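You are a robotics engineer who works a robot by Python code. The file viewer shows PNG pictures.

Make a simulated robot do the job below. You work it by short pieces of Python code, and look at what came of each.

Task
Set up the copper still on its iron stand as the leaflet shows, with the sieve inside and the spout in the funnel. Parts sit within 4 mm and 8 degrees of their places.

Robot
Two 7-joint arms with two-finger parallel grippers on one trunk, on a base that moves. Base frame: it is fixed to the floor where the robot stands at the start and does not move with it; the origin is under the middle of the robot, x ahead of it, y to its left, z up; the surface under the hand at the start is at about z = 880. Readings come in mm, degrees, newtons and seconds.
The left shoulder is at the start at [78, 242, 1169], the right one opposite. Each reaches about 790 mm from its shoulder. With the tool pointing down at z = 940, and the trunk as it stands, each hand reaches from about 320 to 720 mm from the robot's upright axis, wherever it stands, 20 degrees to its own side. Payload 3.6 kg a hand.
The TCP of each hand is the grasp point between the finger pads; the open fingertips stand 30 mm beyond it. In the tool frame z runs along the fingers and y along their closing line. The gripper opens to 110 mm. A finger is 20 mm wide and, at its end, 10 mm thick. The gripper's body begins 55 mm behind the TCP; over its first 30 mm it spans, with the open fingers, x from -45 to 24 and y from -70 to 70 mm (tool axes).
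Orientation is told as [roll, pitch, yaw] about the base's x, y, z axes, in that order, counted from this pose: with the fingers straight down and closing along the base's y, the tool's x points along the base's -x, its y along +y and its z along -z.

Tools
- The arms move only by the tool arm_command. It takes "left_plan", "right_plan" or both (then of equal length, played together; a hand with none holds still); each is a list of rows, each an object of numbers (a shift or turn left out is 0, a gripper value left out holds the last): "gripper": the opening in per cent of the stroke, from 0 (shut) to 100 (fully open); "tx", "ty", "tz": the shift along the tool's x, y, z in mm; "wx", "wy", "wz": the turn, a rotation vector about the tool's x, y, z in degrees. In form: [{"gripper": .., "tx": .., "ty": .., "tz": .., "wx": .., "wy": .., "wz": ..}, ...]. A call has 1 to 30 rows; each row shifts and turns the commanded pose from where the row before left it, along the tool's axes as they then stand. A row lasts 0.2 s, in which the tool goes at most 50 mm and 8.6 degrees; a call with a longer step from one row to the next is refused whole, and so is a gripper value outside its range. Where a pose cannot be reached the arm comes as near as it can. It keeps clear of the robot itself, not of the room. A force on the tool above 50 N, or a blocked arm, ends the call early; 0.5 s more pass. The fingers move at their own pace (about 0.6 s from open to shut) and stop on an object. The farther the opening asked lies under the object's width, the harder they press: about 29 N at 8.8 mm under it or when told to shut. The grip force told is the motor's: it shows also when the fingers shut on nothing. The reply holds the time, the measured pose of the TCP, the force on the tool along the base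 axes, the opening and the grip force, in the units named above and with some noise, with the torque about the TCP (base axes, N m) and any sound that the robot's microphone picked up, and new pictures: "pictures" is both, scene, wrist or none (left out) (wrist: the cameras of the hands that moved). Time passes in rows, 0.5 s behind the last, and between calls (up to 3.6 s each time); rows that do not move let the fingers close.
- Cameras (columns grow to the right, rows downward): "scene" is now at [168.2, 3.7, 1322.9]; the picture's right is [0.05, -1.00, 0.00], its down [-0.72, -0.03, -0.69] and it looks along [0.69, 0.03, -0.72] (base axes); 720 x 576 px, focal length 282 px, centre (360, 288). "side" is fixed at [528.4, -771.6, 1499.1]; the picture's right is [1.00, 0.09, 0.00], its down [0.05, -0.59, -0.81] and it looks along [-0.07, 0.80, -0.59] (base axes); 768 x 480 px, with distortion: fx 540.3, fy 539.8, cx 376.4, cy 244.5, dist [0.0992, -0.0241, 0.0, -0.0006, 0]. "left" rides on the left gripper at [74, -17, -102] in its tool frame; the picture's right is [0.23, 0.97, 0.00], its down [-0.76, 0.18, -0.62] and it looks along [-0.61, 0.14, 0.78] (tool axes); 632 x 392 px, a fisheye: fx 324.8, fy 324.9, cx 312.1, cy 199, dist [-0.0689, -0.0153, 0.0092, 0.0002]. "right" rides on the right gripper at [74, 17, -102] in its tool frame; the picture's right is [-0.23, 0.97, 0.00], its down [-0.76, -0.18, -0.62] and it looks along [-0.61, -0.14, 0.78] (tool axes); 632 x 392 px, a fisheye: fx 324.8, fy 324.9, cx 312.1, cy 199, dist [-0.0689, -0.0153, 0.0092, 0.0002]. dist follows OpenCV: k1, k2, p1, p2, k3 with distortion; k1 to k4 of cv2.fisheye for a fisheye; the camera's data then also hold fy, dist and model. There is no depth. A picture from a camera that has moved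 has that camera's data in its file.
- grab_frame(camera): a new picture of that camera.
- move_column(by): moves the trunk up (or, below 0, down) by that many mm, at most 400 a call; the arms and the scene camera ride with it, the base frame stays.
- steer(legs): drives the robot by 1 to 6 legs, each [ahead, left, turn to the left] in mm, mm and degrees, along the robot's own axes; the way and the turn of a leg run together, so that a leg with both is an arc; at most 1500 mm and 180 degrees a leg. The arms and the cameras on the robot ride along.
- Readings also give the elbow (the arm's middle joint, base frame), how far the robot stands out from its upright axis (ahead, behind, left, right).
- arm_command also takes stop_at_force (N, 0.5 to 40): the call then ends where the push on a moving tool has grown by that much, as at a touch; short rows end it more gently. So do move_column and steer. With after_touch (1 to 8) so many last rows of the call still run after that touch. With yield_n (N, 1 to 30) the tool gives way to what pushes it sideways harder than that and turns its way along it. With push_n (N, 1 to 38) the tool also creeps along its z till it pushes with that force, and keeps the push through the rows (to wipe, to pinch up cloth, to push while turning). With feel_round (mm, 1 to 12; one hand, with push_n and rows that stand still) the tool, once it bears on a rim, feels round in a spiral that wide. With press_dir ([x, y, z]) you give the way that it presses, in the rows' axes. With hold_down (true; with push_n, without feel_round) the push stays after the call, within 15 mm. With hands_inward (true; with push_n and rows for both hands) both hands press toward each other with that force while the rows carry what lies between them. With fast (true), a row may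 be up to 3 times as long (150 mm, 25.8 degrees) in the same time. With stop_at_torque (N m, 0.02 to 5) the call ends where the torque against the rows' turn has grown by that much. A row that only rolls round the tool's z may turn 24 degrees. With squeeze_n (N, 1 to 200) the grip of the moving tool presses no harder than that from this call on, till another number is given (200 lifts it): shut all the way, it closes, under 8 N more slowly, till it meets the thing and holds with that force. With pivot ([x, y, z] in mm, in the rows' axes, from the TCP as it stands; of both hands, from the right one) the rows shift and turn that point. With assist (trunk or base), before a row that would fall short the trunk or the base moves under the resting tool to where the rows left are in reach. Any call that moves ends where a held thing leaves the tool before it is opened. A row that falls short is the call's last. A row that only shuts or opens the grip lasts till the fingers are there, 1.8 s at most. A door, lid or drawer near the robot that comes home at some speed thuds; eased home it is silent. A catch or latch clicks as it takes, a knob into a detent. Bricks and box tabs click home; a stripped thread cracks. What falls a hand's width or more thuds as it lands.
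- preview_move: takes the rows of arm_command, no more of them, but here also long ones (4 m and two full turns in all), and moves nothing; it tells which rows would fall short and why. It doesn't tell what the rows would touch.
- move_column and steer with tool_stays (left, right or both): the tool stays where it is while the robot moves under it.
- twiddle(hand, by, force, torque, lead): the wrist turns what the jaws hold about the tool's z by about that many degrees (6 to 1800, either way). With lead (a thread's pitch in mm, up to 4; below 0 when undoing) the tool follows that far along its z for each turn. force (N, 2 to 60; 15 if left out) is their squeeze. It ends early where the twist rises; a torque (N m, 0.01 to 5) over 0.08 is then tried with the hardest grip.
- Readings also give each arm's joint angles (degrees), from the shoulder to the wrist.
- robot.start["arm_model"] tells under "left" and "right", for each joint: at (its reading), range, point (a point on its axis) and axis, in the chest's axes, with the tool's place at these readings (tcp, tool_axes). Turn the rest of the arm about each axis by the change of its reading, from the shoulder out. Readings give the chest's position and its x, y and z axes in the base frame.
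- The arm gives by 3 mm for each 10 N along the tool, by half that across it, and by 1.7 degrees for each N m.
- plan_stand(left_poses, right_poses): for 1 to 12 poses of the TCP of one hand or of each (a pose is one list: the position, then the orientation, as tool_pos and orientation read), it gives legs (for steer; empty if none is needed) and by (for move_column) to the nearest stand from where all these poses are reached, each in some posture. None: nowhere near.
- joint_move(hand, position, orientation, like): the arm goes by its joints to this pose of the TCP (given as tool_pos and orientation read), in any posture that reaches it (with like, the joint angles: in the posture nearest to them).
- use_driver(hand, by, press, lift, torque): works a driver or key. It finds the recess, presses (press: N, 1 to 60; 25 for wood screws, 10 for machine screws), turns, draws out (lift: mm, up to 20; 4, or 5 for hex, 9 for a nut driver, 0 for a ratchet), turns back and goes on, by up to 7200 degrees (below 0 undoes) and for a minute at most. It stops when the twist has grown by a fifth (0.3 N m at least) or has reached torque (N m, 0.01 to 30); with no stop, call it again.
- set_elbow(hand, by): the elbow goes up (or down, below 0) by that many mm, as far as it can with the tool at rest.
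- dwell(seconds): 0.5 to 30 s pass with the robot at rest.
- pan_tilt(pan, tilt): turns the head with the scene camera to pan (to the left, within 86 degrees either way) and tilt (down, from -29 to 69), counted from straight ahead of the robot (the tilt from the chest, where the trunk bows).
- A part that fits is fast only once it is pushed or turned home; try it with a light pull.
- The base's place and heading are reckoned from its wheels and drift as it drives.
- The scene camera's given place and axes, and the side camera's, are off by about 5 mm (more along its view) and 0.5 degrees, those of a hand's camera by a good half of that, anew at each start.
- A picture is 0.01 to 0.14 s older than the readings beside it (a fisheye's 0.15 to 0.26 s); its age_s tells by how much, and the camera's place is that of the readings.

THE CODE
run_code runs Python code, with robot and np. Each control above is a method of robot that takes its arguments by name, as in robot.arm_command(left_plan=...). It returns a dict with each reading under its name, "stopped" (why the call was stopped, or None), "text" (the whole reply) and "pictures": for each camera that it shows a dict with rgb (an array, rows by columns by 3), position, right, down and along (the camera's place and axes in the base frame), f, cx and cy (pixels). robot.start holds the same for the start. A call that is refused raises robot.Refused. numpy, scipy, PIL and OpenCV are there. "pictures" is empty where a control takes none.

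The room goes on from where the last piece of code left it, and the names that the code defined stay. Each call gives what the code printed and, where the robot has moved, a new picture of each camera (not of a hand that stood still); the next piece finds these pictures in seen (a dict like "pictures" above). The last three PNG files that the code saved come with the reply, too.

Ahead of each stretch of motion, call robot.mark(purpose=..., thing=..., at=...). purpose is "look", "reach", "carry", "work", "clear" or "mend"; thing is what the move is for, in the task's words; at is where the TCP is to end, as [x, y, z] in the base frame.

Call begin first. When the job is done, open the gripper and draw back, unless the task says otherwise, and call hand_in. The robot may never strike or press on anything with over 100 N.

Request:
begin()

```text
The code runs in /workdir/runs/start0.
time_s: 0.0
left_tool_pos: [520.5, 239.0, 1203.4]
left_orientation: [0.0, 0.0, 0.0]
left_wrist_force: [0.9, 0.4, 1.4]
left_moment: [0.01, 0.0, 0.02]
left_grip_width: 110.2
left_finger_force: 0.0
left_joint angles: [132.9, 37.5, -100.6, 80.2, 162.8, -131.9, 91.6]
left_elbow: [301.0, 410.5, 1312.4]
right_tool_pos: [390.0, -132.3, 1174.8]
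right_orientation: [-0.1, -0.1, 0.0]
right_wrist_force: [0.3, -0.3, 0.2]
right_moment: [0.02, 0.0, -0.02]
right_grip_width: 109.9
right_finger_force: 0.0
right_joint angles: [136.9, 36.1, -96.4, 111.8, -94.1, 115.0, -143.0]
right_elbow: [291.0, -404.2, 1328.5]
trunk travel left (down, up): [-285.0, 478.0]
robot x, y, heading: [-1.4, 1.7, -0.2]
stands out: [573.0, 278.0, 480.0, 465.0]
chest position: [58.2, -0.6, 1171.0]
chest axes: [[0.9868, 0.0, -0.162], [0.0, 1.0, 0.0], [0.162, 0.0, 0.9868]]
head pan, tilt: [2.6, 46.4]
at 0 s; pictures: scene, right, left, side
```

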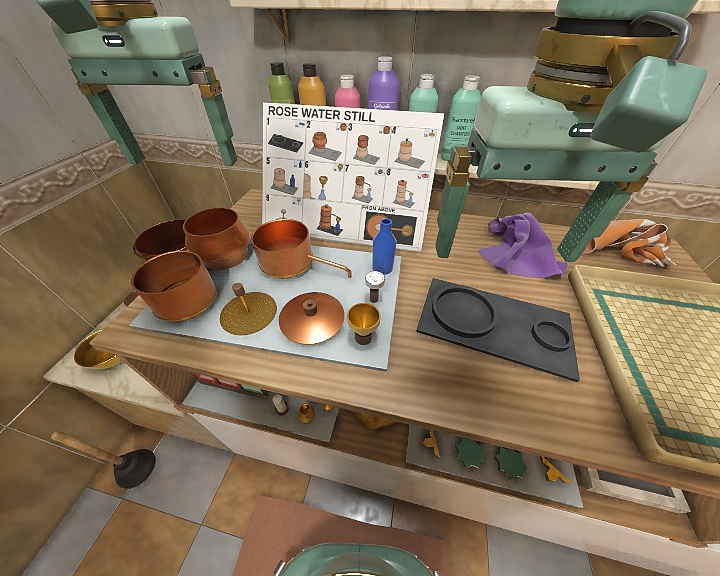

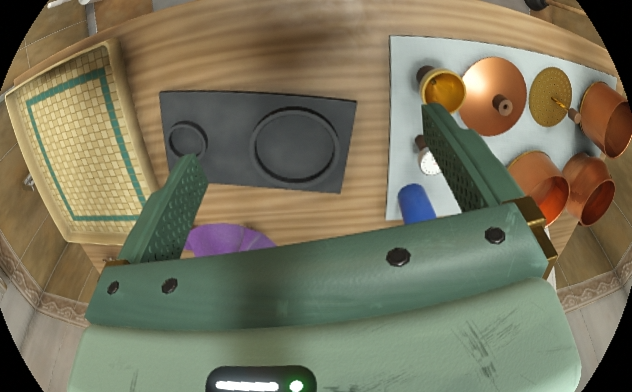

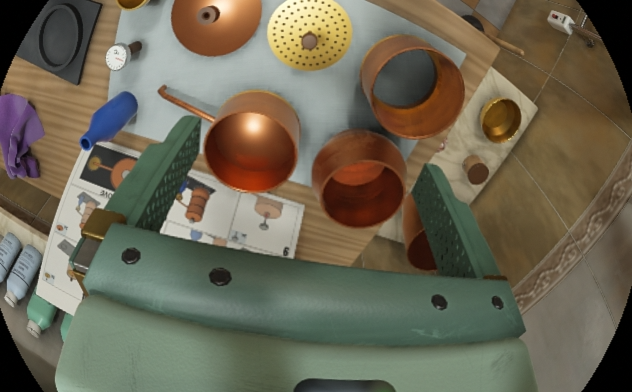

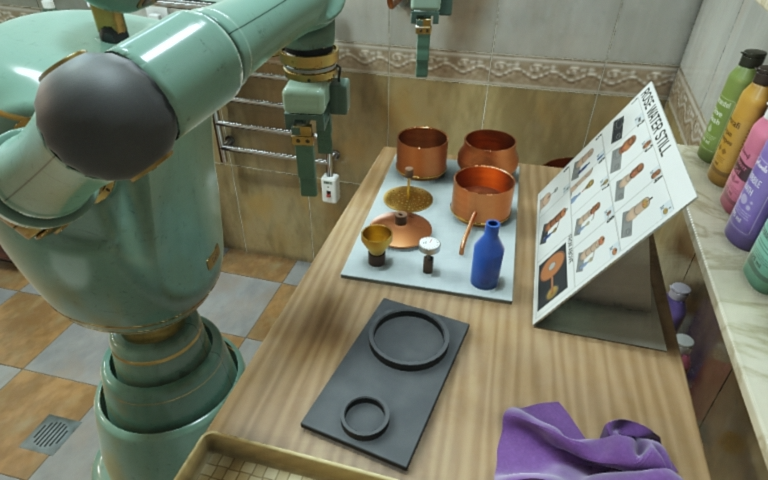

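```python
import cv2, json
from PIL import Image
print(robot.start.keys())
P=robot.start['pictures']
for k,v in P.items():
    print(k,{a:(b if a!='rgb' else b.shape) for a,b in v.items()})
def crop(p,box,s,name):
    im=Image.fromarray(p['rgb'] if isinstance(p,dict) else p).crop(box)
    im=im.resize((int(im.width*s),int(im.height*s)),Image.LANCZOS); im.save(name)
crop(P['scene'],(250,95,450,260),6,'a.png')
crop(P['scene'],(120,190,420,380),4,'b.png')
crop(P['side'],(330,70,710,340),3.5,'c.png')
print(robot.start['arm_model'])
```

```text
dict_keys(['stopped', 'text', 'time_s', 'left_tool_pos', 'left_orientation', 'left_wrist_force', 'left_moment', 'left_grip_width', 'left_finger_force', 'left_joint angles', 'left_elbow', 'right_tool_pos', 'right_orientation', 'right_wrist_force', 'right_moment', 'right_grip_width', 'right_finger_force', 'right_joint angles', 'right_elbow', 'trunk travel left (down, up)', 'robot x, y, heading', 'stands out', 'chest position', 'chest axes', 'head pan, tilt', 'pictures', 'arm_model'])
scene {'position': array([ 168.2,    3.7, 1322.9]), 'right': array([ 0.0451, -0.999 ,  0.    ]), 'down': array([-0.7242, -0.0327, -0.6888]), 'along': array([ 0.6881,  0.0311, -0.7249]), 'f': 281.9, 'cx': 360.0, 'cy': 288.0, 'age_s': 0.027, 'rgb': (576, 720, 3)}
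right {'position': array([ 315.2, -114. , 1278.6]), 'right': array([ 0.2265,  0.9741, -0.    ]), 'down': array([ 0.7626, -0.1772,  0.6221]), 'along': array([ 0.6059, -0.1408, -0.783 ]), 'f': 324.8, 'cx': 312.1, 'cy': 199.0, 'fy': 324.9, 'dist': array([-0.0689, -0.0153,  0.0092,  0.0002]), 'model': 'fisheye', 'age_s': 0.18, 'rgb': (392, 632, 3)}
left {'position': array([ 448.1,  222. , 1305.5]), 'right': array([-0.2271,  0.9739, -0.001 ]), 'down': array([0.7619, 0.1783, 0.6227]), 'along': array([ 0.6066,  0.1407, -0.7824]), 'f': 324.8, 'cx': 312.1, 'cy': 199.0, 'fy': 324.9, 'dist': array([-0.0689, -0.0153,  0.0092,  0.0002]), 'model': 'fisheye', 'age_s': 0.194, 'rgb': (392, 632, 3)}
side {'position': array([ 528.4, -771.6, 1499.1]), 'right': array([0.9962, 0.0874, 0.    ]), 'down': array([ 0.0515, -0.5876, -0.8075]), 'along': array([-0.0705,  0.8044, -0.5899]), 'f': 540.3, 'cx': 376.4, 'cy': 244.5, 'fy': 539.8, 'dist': array([ 0.0992, -0.0241,  0.    , -0.0006,  0.    ]), 'model': 'radial', 'age_s': 0.042, 'rgb': (480, 768, 3)}
{'left': {'at': [132.91, 37.48, -100.59, 80.16, 162.79, -131.87, 91.63], 'range': [[-66.0, 170.0], [-23.0, 147.0], [-147.0, 147.0], [2.0, 144.0], [-164.0, 164.0], [-164.0, 164.0], [-172.0, 172.0]], 'point': [[19.3, 173.6, 0.2], [19.3, 241.7, 0.2], [73.7, 298.6, 50.8], [217.0, 408.8, 176.8], [291.1, 368.9, 224.3], [419.2, 238.7, 295.0], [428.1, 238.7, 240.8]], 'axis': [[0.0, -1.0, 0.0], [-0.6812, 0.0, 0.7321], [-0.5809, -0.6085, -0.5406], [0.5878, 0.1458, -0.7958], [-0.654, 0.6646, -0.3613], [-0.9353, 0.0241, 0.3531], [-0.1623, 0.0001, 0.9867]], 'slides': [False, False, False, False, False, False, False], 'tcp': [450.1, 238.7, 107.6], 'tool_axes': [[-0.9867, -0.0007, -0.1623], [-0.0006, 1.0, -0.0002], [0.1623, -0.0001, -0.9867]]}, 'right': {'at': [136.94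, 36.1, -96.39, 111.83, -94.08, 114.99, -142.97], 'range': [[-66.0, 170.0], [-23.0, 147.0], [-147.0, 147.0], [2.0, 144.0], [-164.0, 164.0], [-164.0, 164.0], [-172.0, 172.0]], 'point': [[19.3, -173.7, 0.2], [19.3, -241.7, 0.2], [70.9, -296.9, 55.5], [205.3, -402.2, 194.7], [247.7, -320.5, 224.4], [295.0, -131.6, 245.4], [303.9, -131.6, 191.2]], 'axis': [[0.0, -1.0, 0.0], [0.731, 0.0, -0.6823], [0.5513, -0.5892, 0.5907], [-0.6818, 0.0898, 0.726], [0.2413, 0.9645, 0.1072], [-0.4338, 0.6913, -0.5778], [0.1618, 0.0002, -0.9868]], 'slides': [False, False, False, False, False, False, False], 'tcp': [325.7, -131.6, 57.9], 'tool_axes': [[-0.9868, -0.0002, -0.1618], [-0.0002, 1.0, 0.0002], [0.1618, 0.0002, -0.9868]]}}
at 0 s; pictures: a.png, b.png, c.png
```

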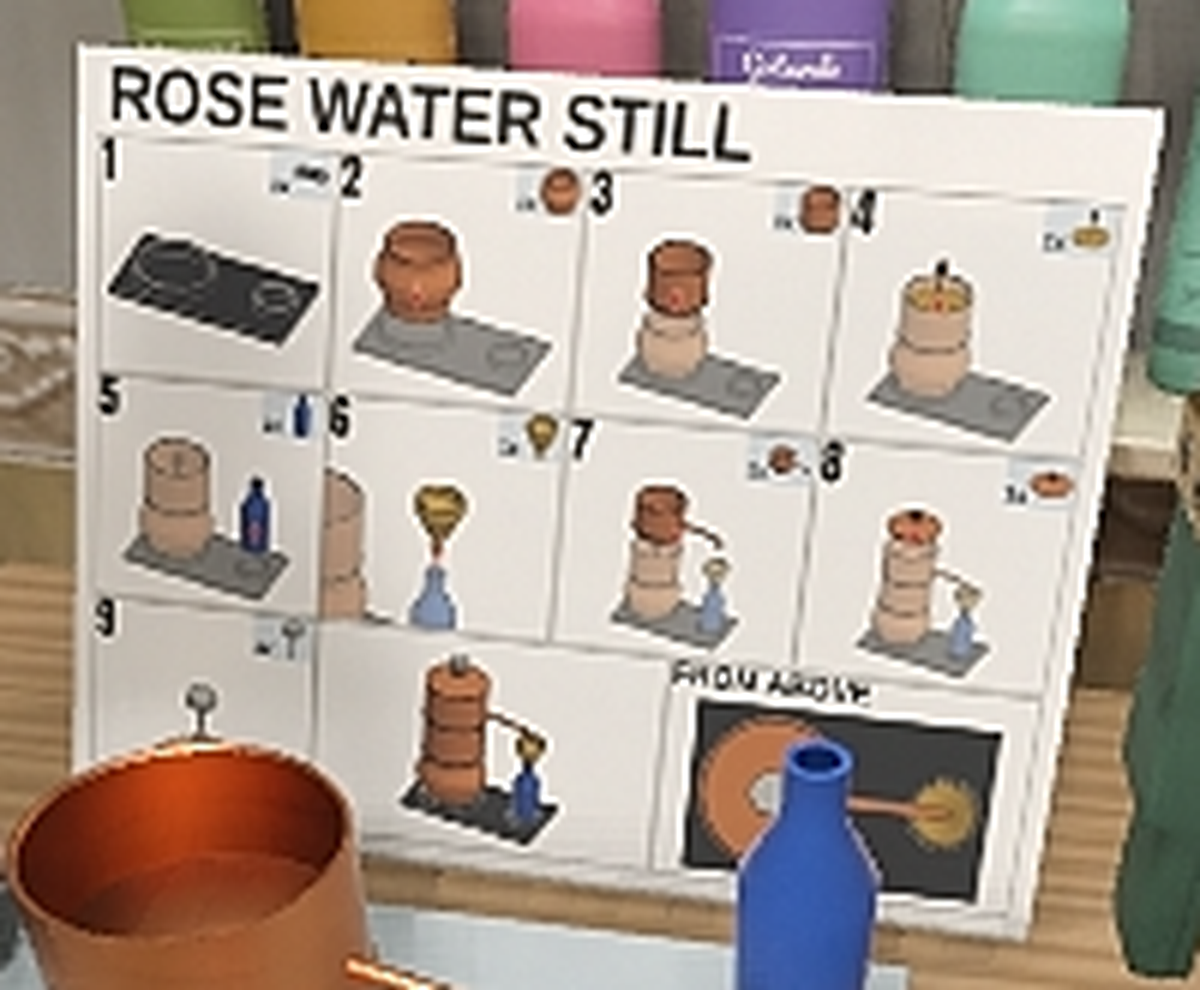

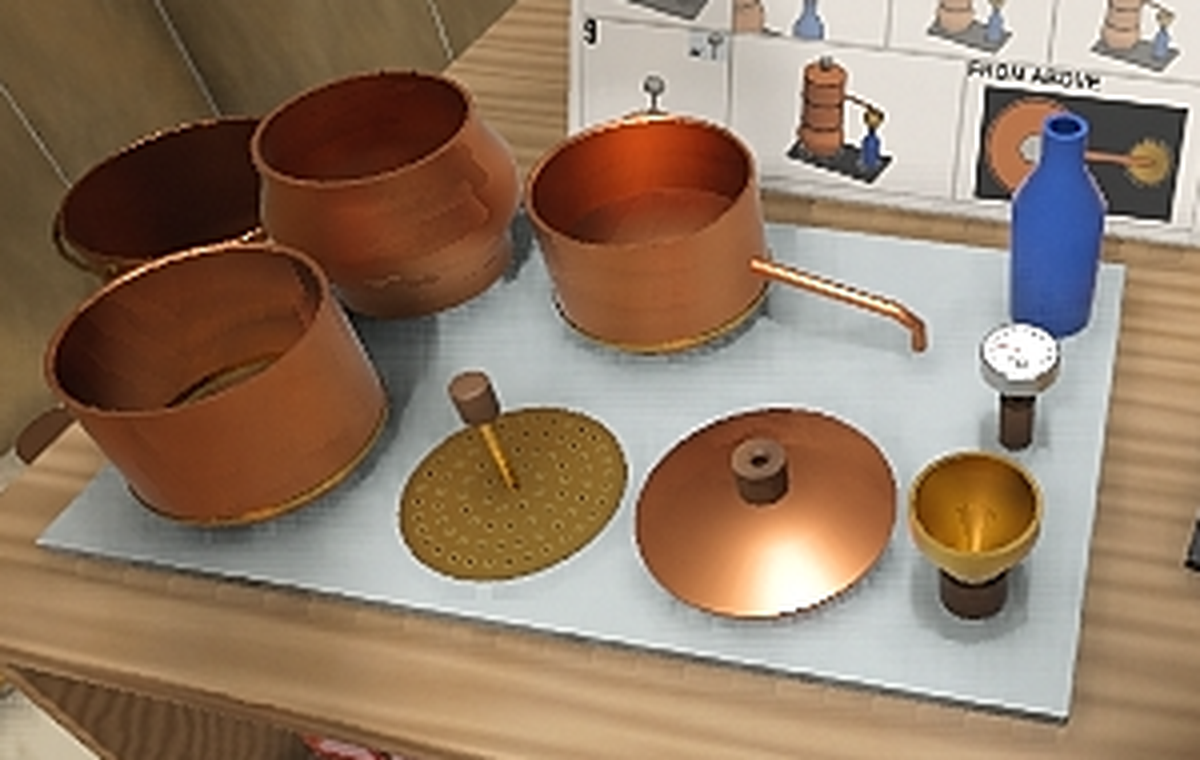

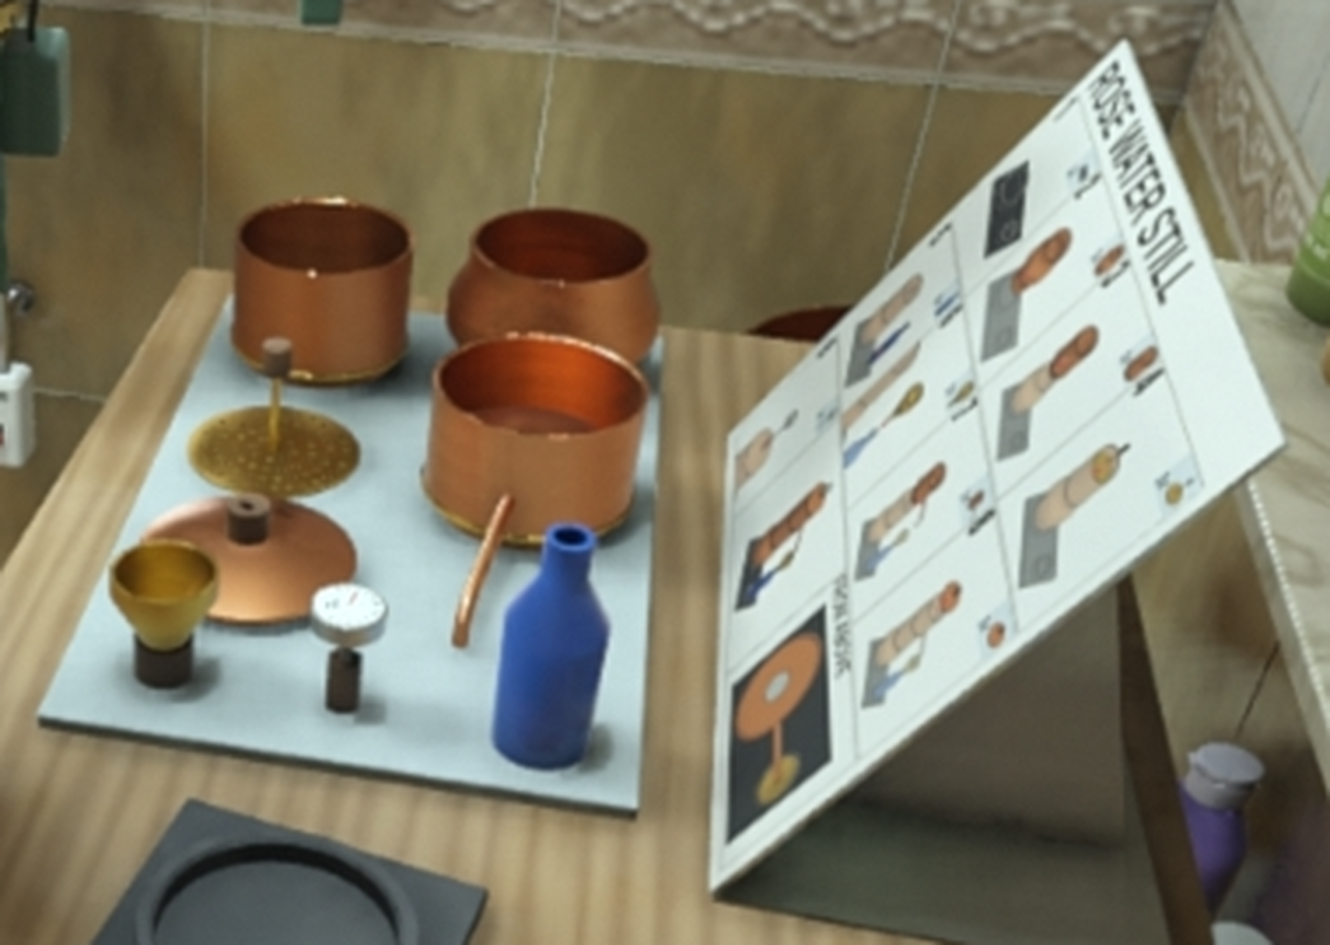

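```python
def avg(cam,n=6):
    fs=[robot.grab_frame(camera=cam) for i in range(n)]
    ps=[f['pictures'][cam] for f in fs]
    p=dict(ps[-1]); p['rgb']=np.clip(np.mean([q['rgb'].astype(float) for q in ps],0)+0.5,0,255).astype(np.uint8)
    for k in ['position','right','down','along']:
        p[k]=np.mean([q[k] for q in ps],0)
    return p
A={c:avg(c) for c in ['scene','side','left','right']}
def Rm(p):
    R=np.array([p['right'],p['down'],p['along']],float)
    u,s,vt=np.linalg.svd(R); return u@vt
def proj(p,X):
    X=np.atleast_2d(np.array(X,float)); c=(X-p['position'])@Rm(p).T
    fx=p['f']; fy=p.get('fy',fx); m=p.get('model')
    if m=='fisheye':
        r=np.hypot(c[:,0],c[:,1]); th=np.arctan2(r,c[:,2]); k=p['dist']
        td=th*(1+k[0]*th**2+k[1]*th**4+k[2]*th**6+k[3]*th**8)
        x=c[:,0]/np.maximum(r,1e-9)*td; y=c[:,1]/np.maximum(r,1e-9)*td
    else:
        x=c[:,0]/c[:,2]; y=c[:,1]/c[:,2]
        if m=='radial':
            k1,k2,p1,p2,k3=p['dist']; r2=x*x+y*y; q=1+k1*r2+k2*r2**2+k3*r2**3
            x,y=x*q+2*p1*x*y+p2*(r2+2*x*x), y*q+p1*(r2+2*y*y)+2*p2*x*y
    return np.c_[fx*x+p['cx'],fy*y+p['cy']]
def ray(p,uv):
    uv=np.atleast_2d(np.array(uv,float)); fx=p['f']; fy=p.get('fy',fx); m=p.get('model')
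    x=(uv[:,0]-p['cx'])/fx; y=(uv[:,1]-p['cy'])/fy
    if m=='fisheye':
        td=np.hypot(x,y); th=td.copy(); k=p['dist']
        for i in range(30): th=td/(1+k[0]*th**2+k[1]*th**4+k[2]*th**6+k[3]*th**8)
        d=np.c_[x/np.maximum(td,1e-9)*np.sin(th),y/np.maximum(td,1e-9)*np.sin(th),np.cos(th)]
    else:
        if m=='radial':
            k1,k2,p1,p2,k3=p['dist']; x0,y0=x.copy(),y.copy()
            for i in range(30):
                r2=x*x+y*y; q=1+k1*r2+k2*r2**2+k3*r2**3
                x,y=(x0-2*p1*x*y-p2*(r2+2*x*x))/q,(y0-p1*(r2+2*y*y)-2*p2*x*y)/q
        d=np.c_[x,y,np.ones_like(x)]
    d=d@Rm(p); return d/np.linalg.norm(d,axis=1)[:,None]
def onz(p,uv,z):
    d=ray(p,uv); t=(z-p['position'][2])/d[:,2]; return p['position']+d*t[:,None]
def tri(obs):
    M=np.zeros((3,3)); b=np.zeros(3)
    for p,uv in obs:
        d=ray(p,uv)[0]; Q=np.eye(3)-np.outer(d,d); M+=Q; b+=Q@p['position']
    X=np.linalg.solve(M,b)
    return X,[np.round(proj(p,X)[0]-uv,1) for p,uv in obs]
def zoom(p,box,s,name,curves=(),grid=10):
    x0,y0,x1,y1=box
    im=cv2.resize(p['rgb'][y0:y1,x0:x1],None,fx=s,fy=s,interpolation=cv2.INTER_CUBIC).copy()
    f=lambda u,v:((u-x0+0.5)*s-0.5,(v-y0+0.5)*s-0.5)
    if grid:
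        for u in range((x0//grid+1)*grid,x1,grid):
            a=int(round(f(u,0)[0])); cv2.line(im,(a,0),(a,8),(255,255,0),1); cv2.putText(im,str(u),(a-12,20),0,0.4,(255,255,0),1)
            for v in range((y0//grid+1)*grid,y1,grid):
                cv2.circle(im,(a,int(round(f(0,v)[1]))),1,(0,255,255),-1)
        for v in range((y0//grid+1)*grid,y1,grid):
            a=int(round(f(0,v)[1])); cv2.line(im,(0,a),(8,a),(255,255,0),1); cv2.putText(im,str(v),(10,a+4),0,0.4,(255,255,0),1)
    for i,c in enumerate(curves):
        col=[(0,255,0),(255,0,255),(0,200,255),(255,255,255)][i%4]
        for u,v in proj(p,c):
            a,b=f(u,v)
            if abs(a)<1e4 and abs(b)<1e4: cv2.circle(im,(int(round(a)),int(round(b))),1,col,-1)
    if name: Image.fromarray(im).save(name)
    return im
np.set_printoptions(precision=2,suppress=True,linewidth=150)
zoom(A['left'],(140,0,480,240),4,'a.png',grid=20)
zoom(A['right'],(380,25,632,235),5,'b.png',grid=20)
zoom(A['right'],(150,80,370,205),6,'c.png')
```

```text
at 0 s; pictures: a.png, b.png, c.png
```

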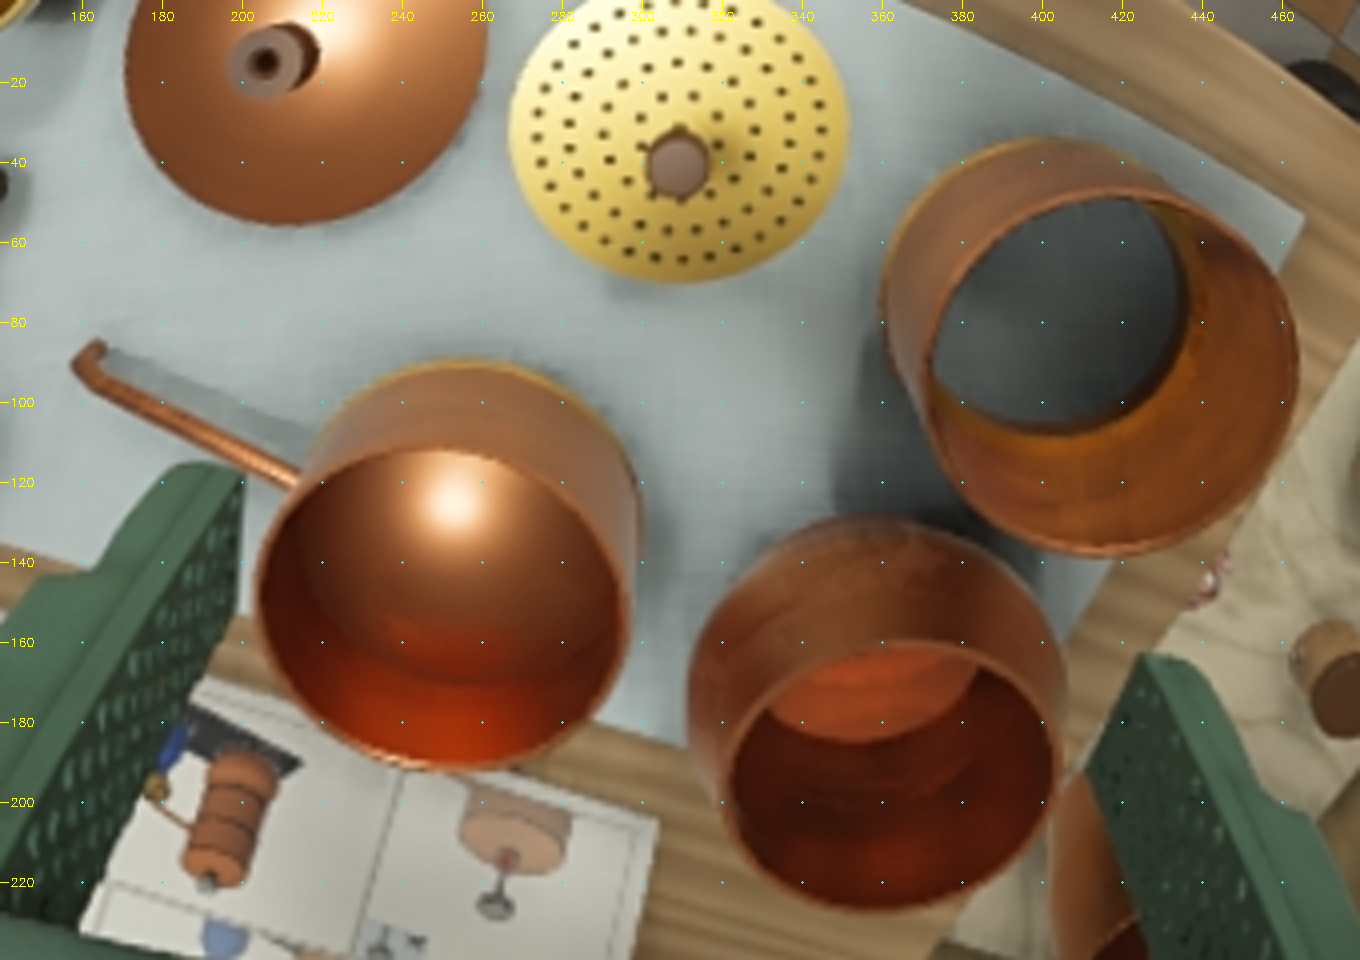

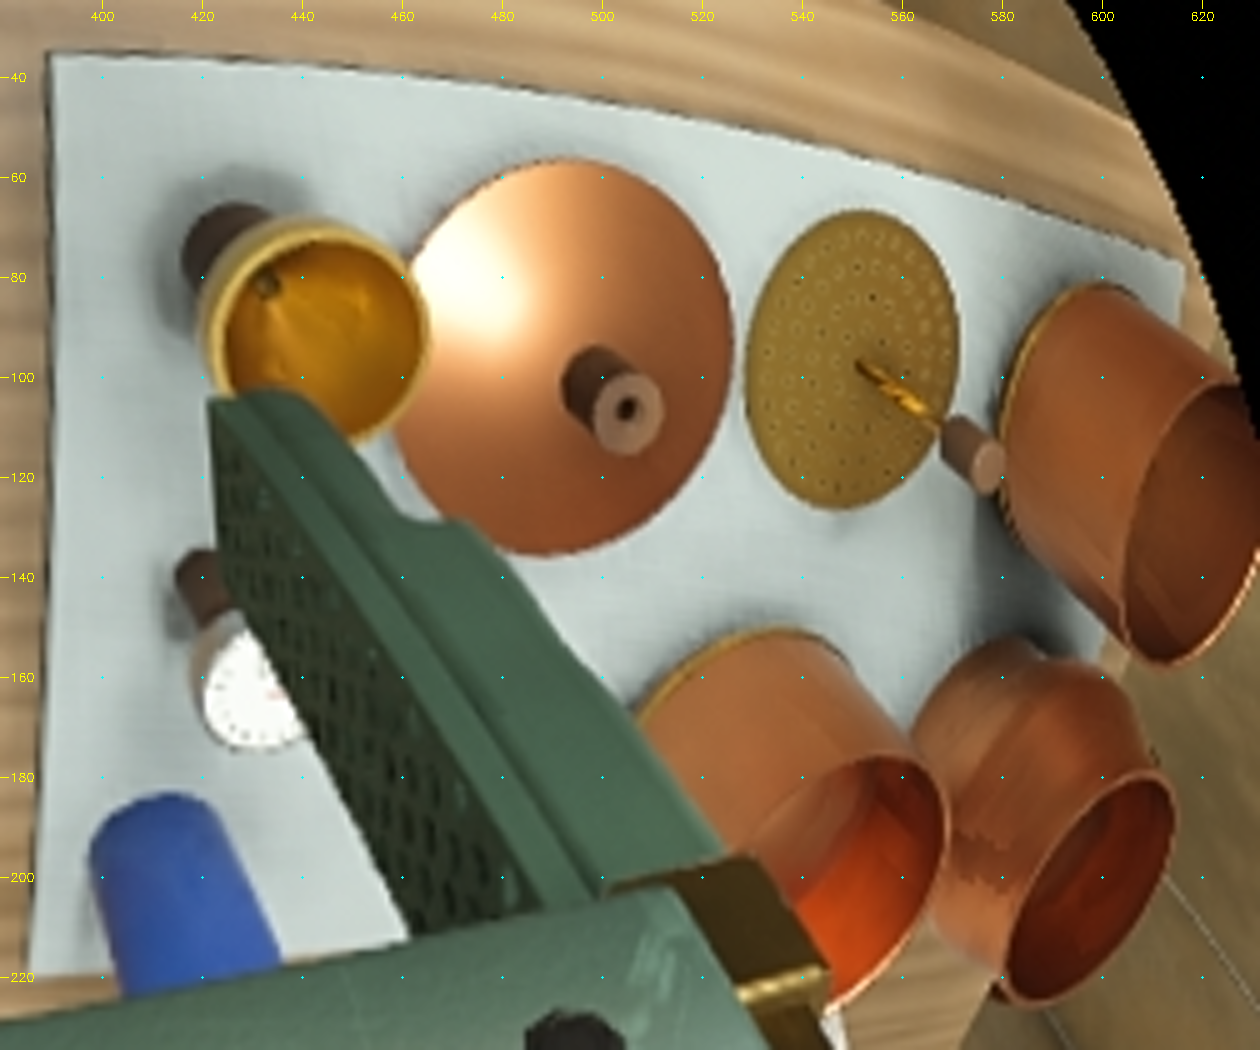

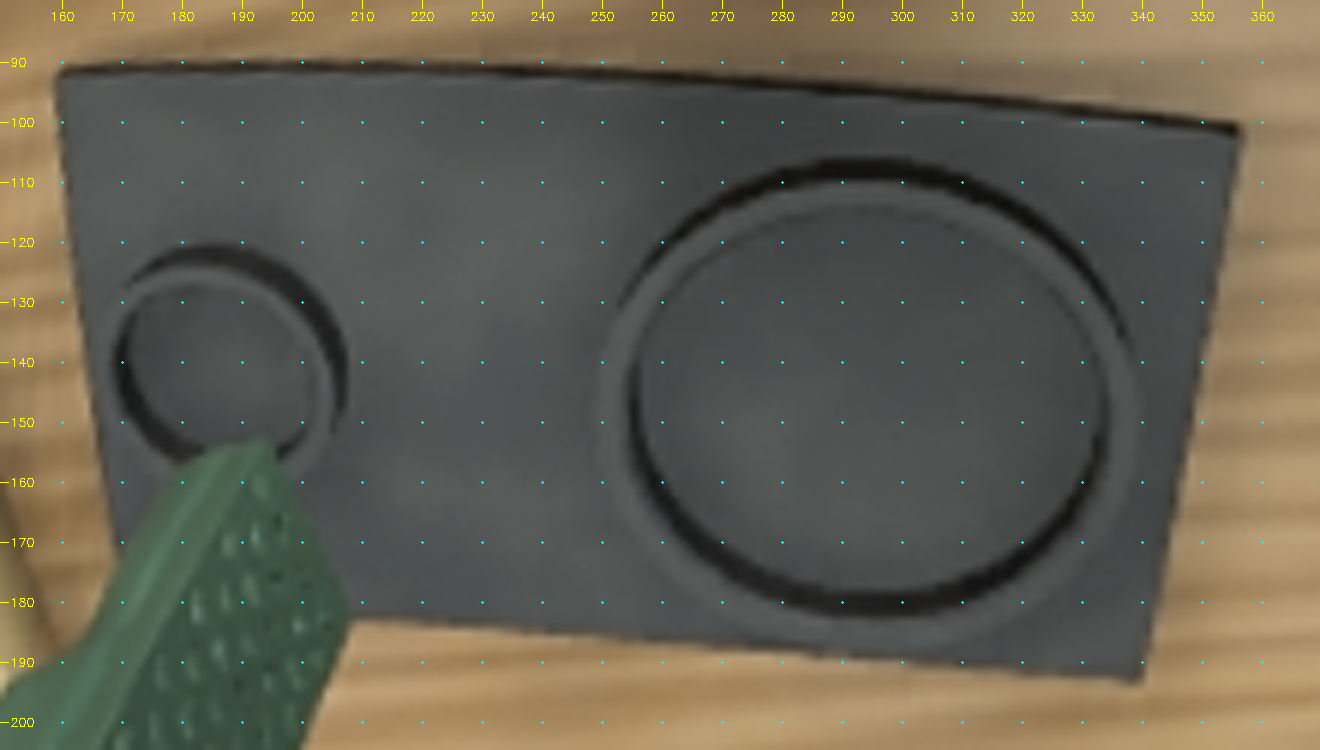

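```python
zoom(A['scene'],(120,195,290,350),8,'a.png')
zoom(A['scene'],(245,205,415,380),7,'b.png')
zoom(A['scene'],(405,270,595,390),7,'c.png')
```

```text
at 0 s; pictures: a.png, b.png, c.png
```

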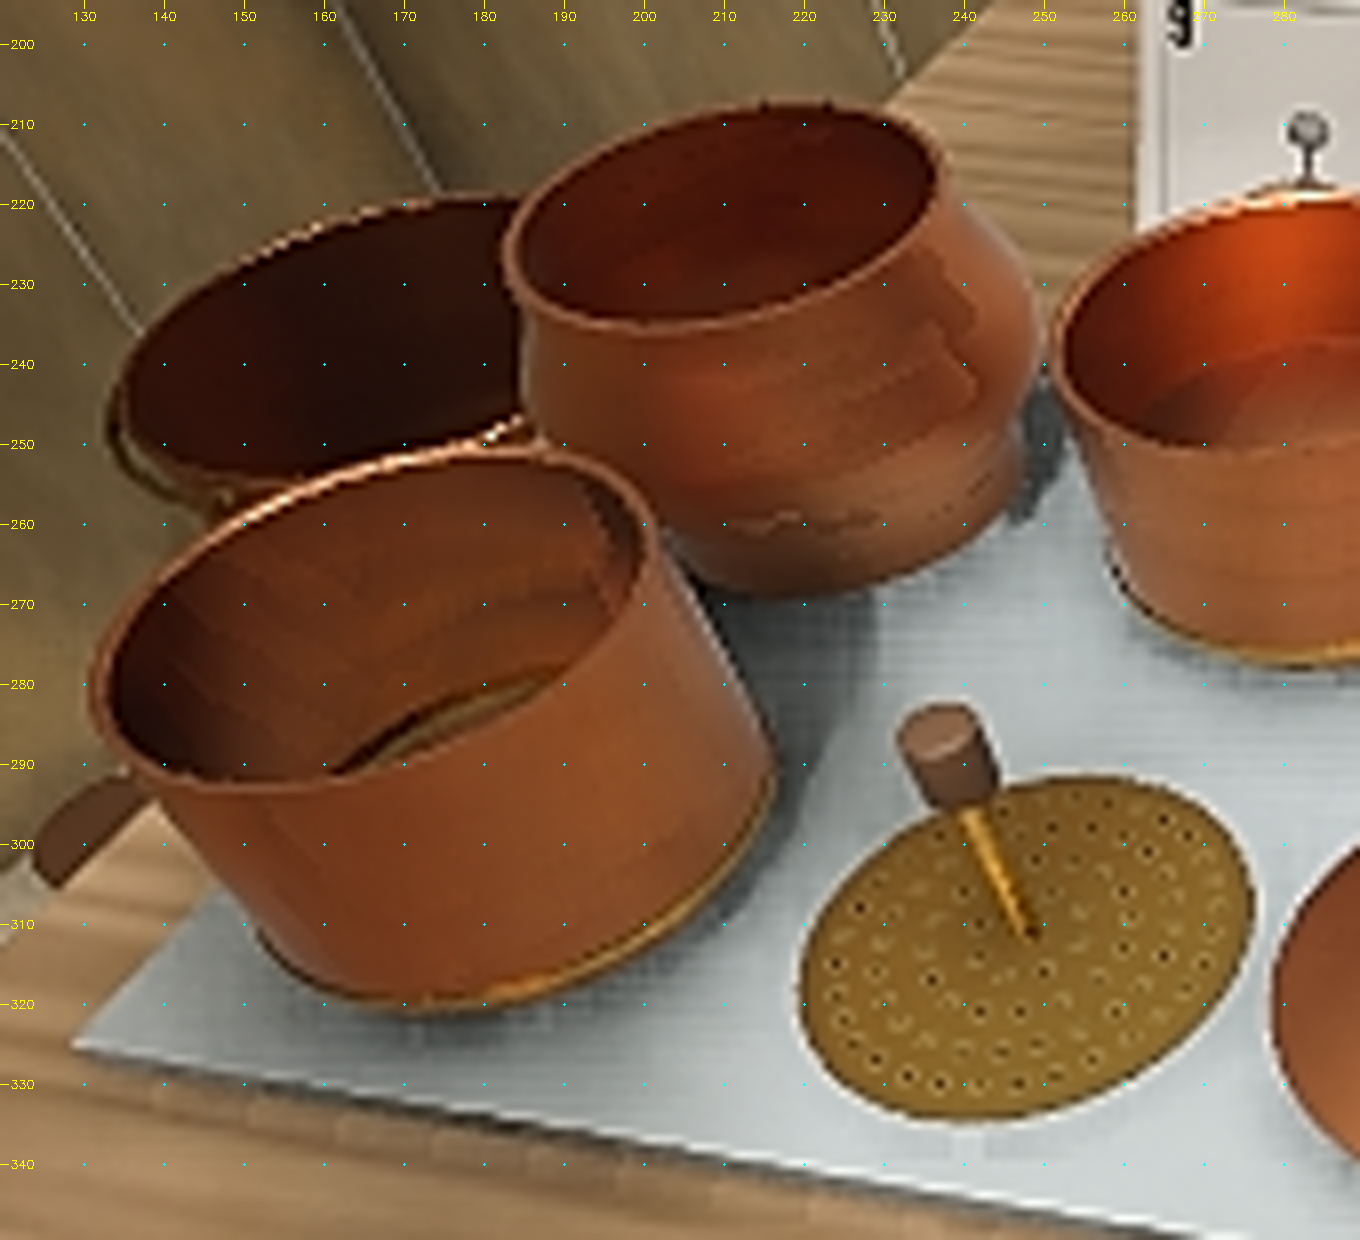

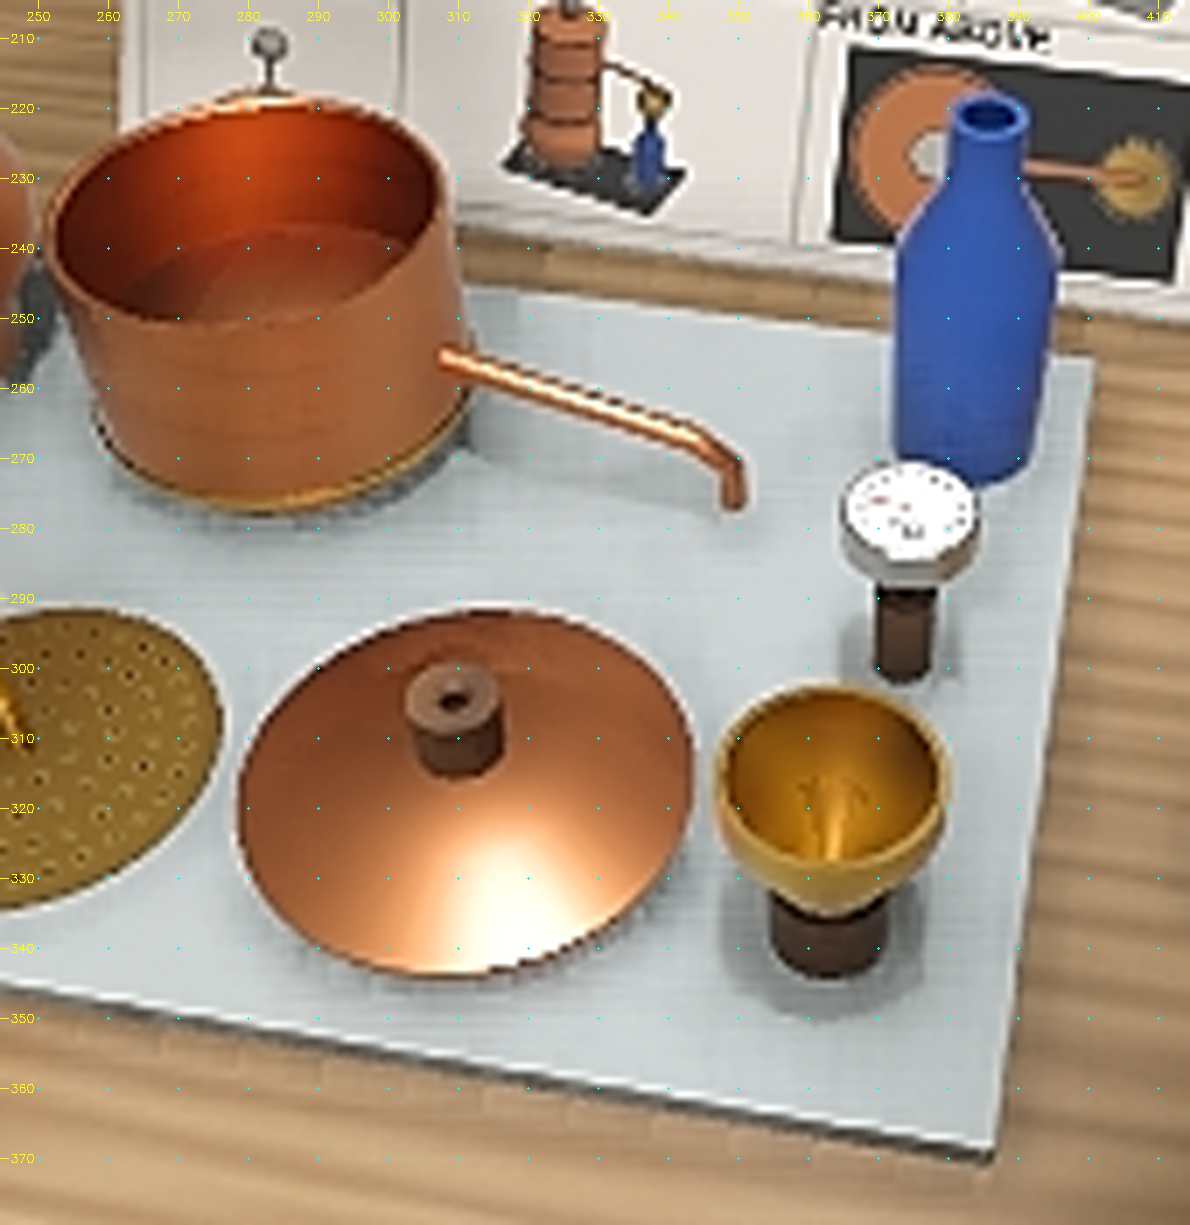

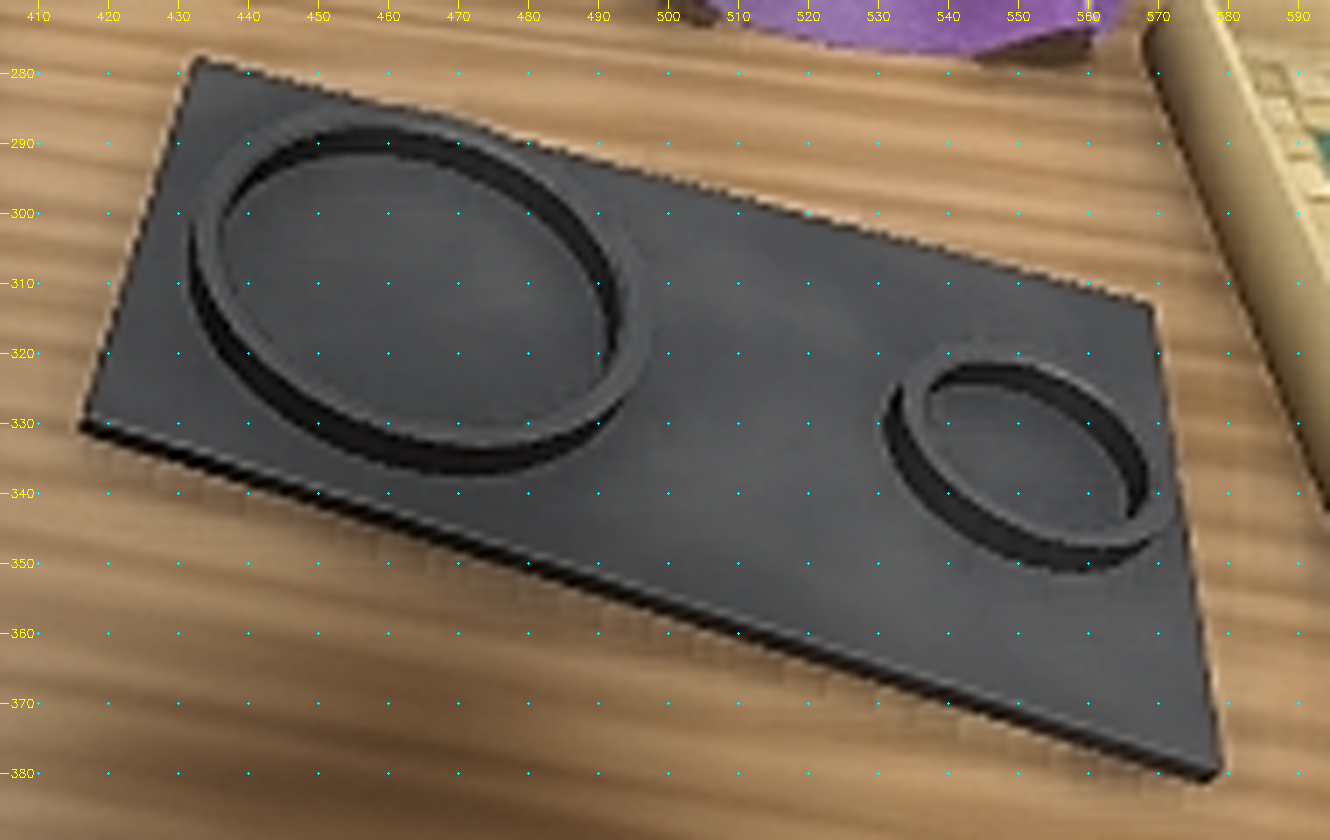

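```python
zoom(A['side'],(375,115,535,235),8,'a.png')
zoom(A['side'],(335,190,525,310),7,'b.png')
zoom(A['side'],(295,290,480,478),6,'c.png')
```

```text
at 0 s; pictures: a.png, b.png, c.png
```

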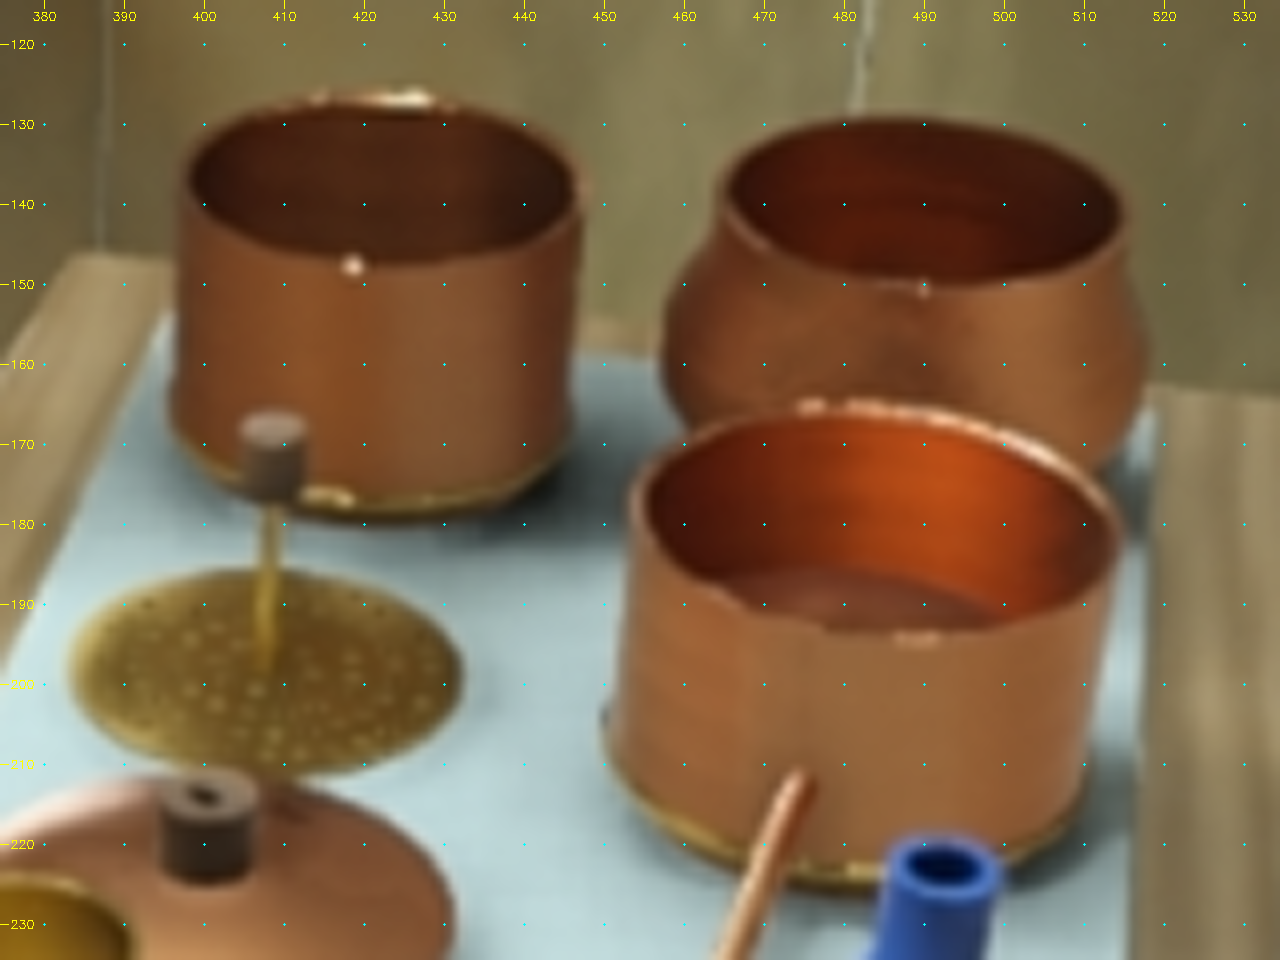

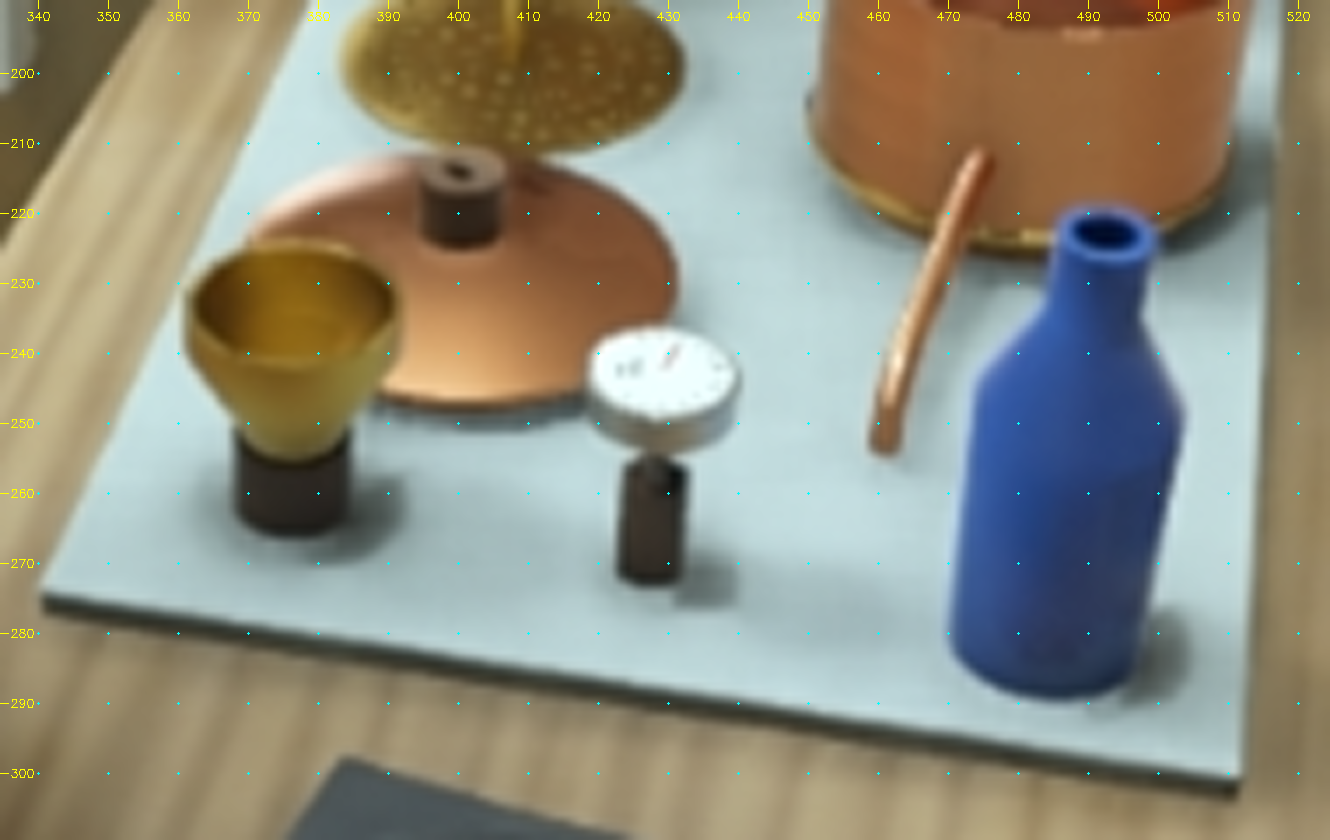

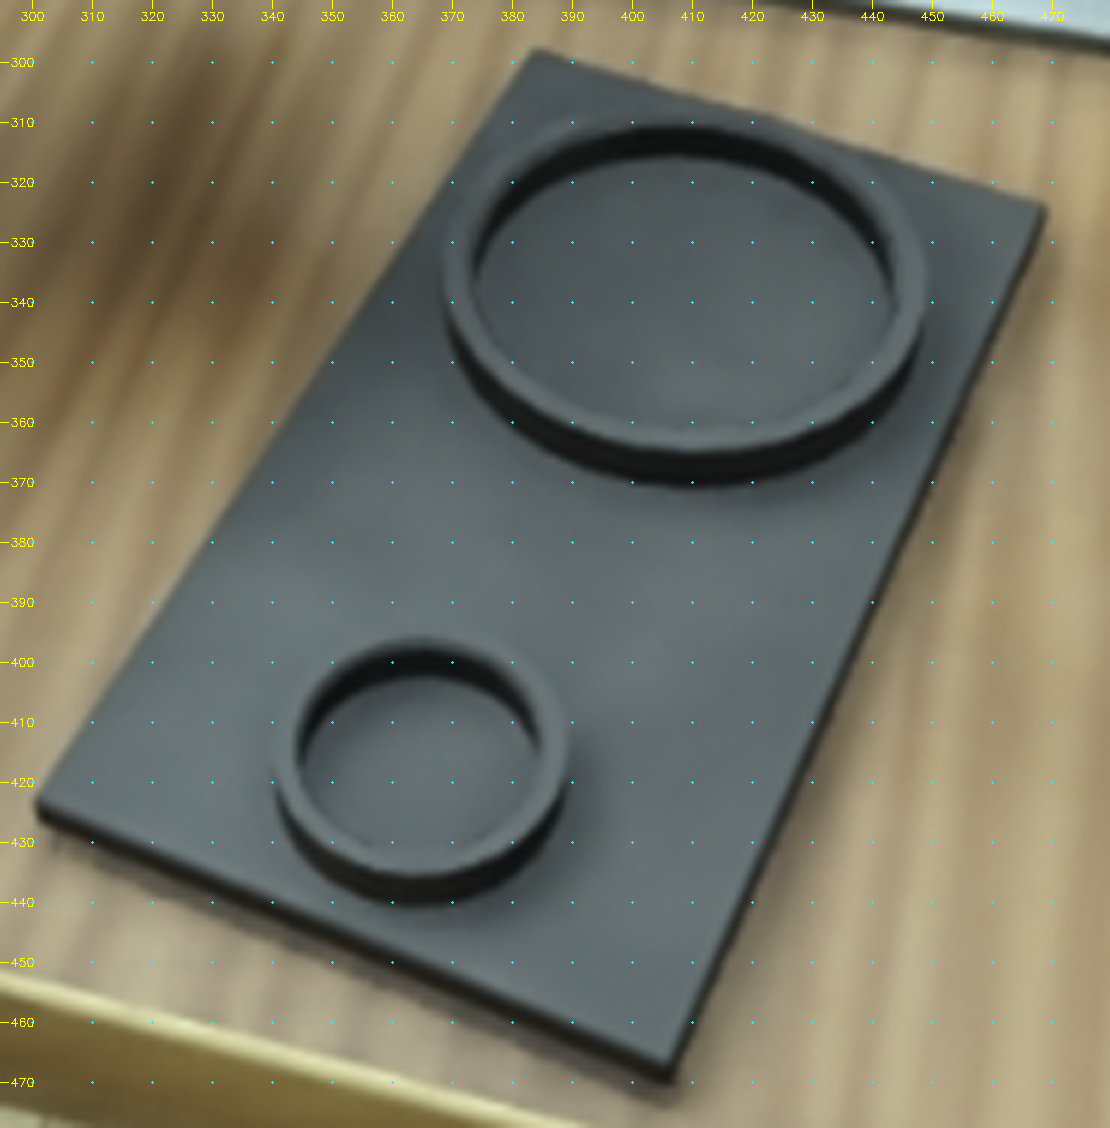

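```python
zoom(A['left'],(10,0,200,165),7,'a.png')
```

```text
at 0 s; pictures: a.png
```

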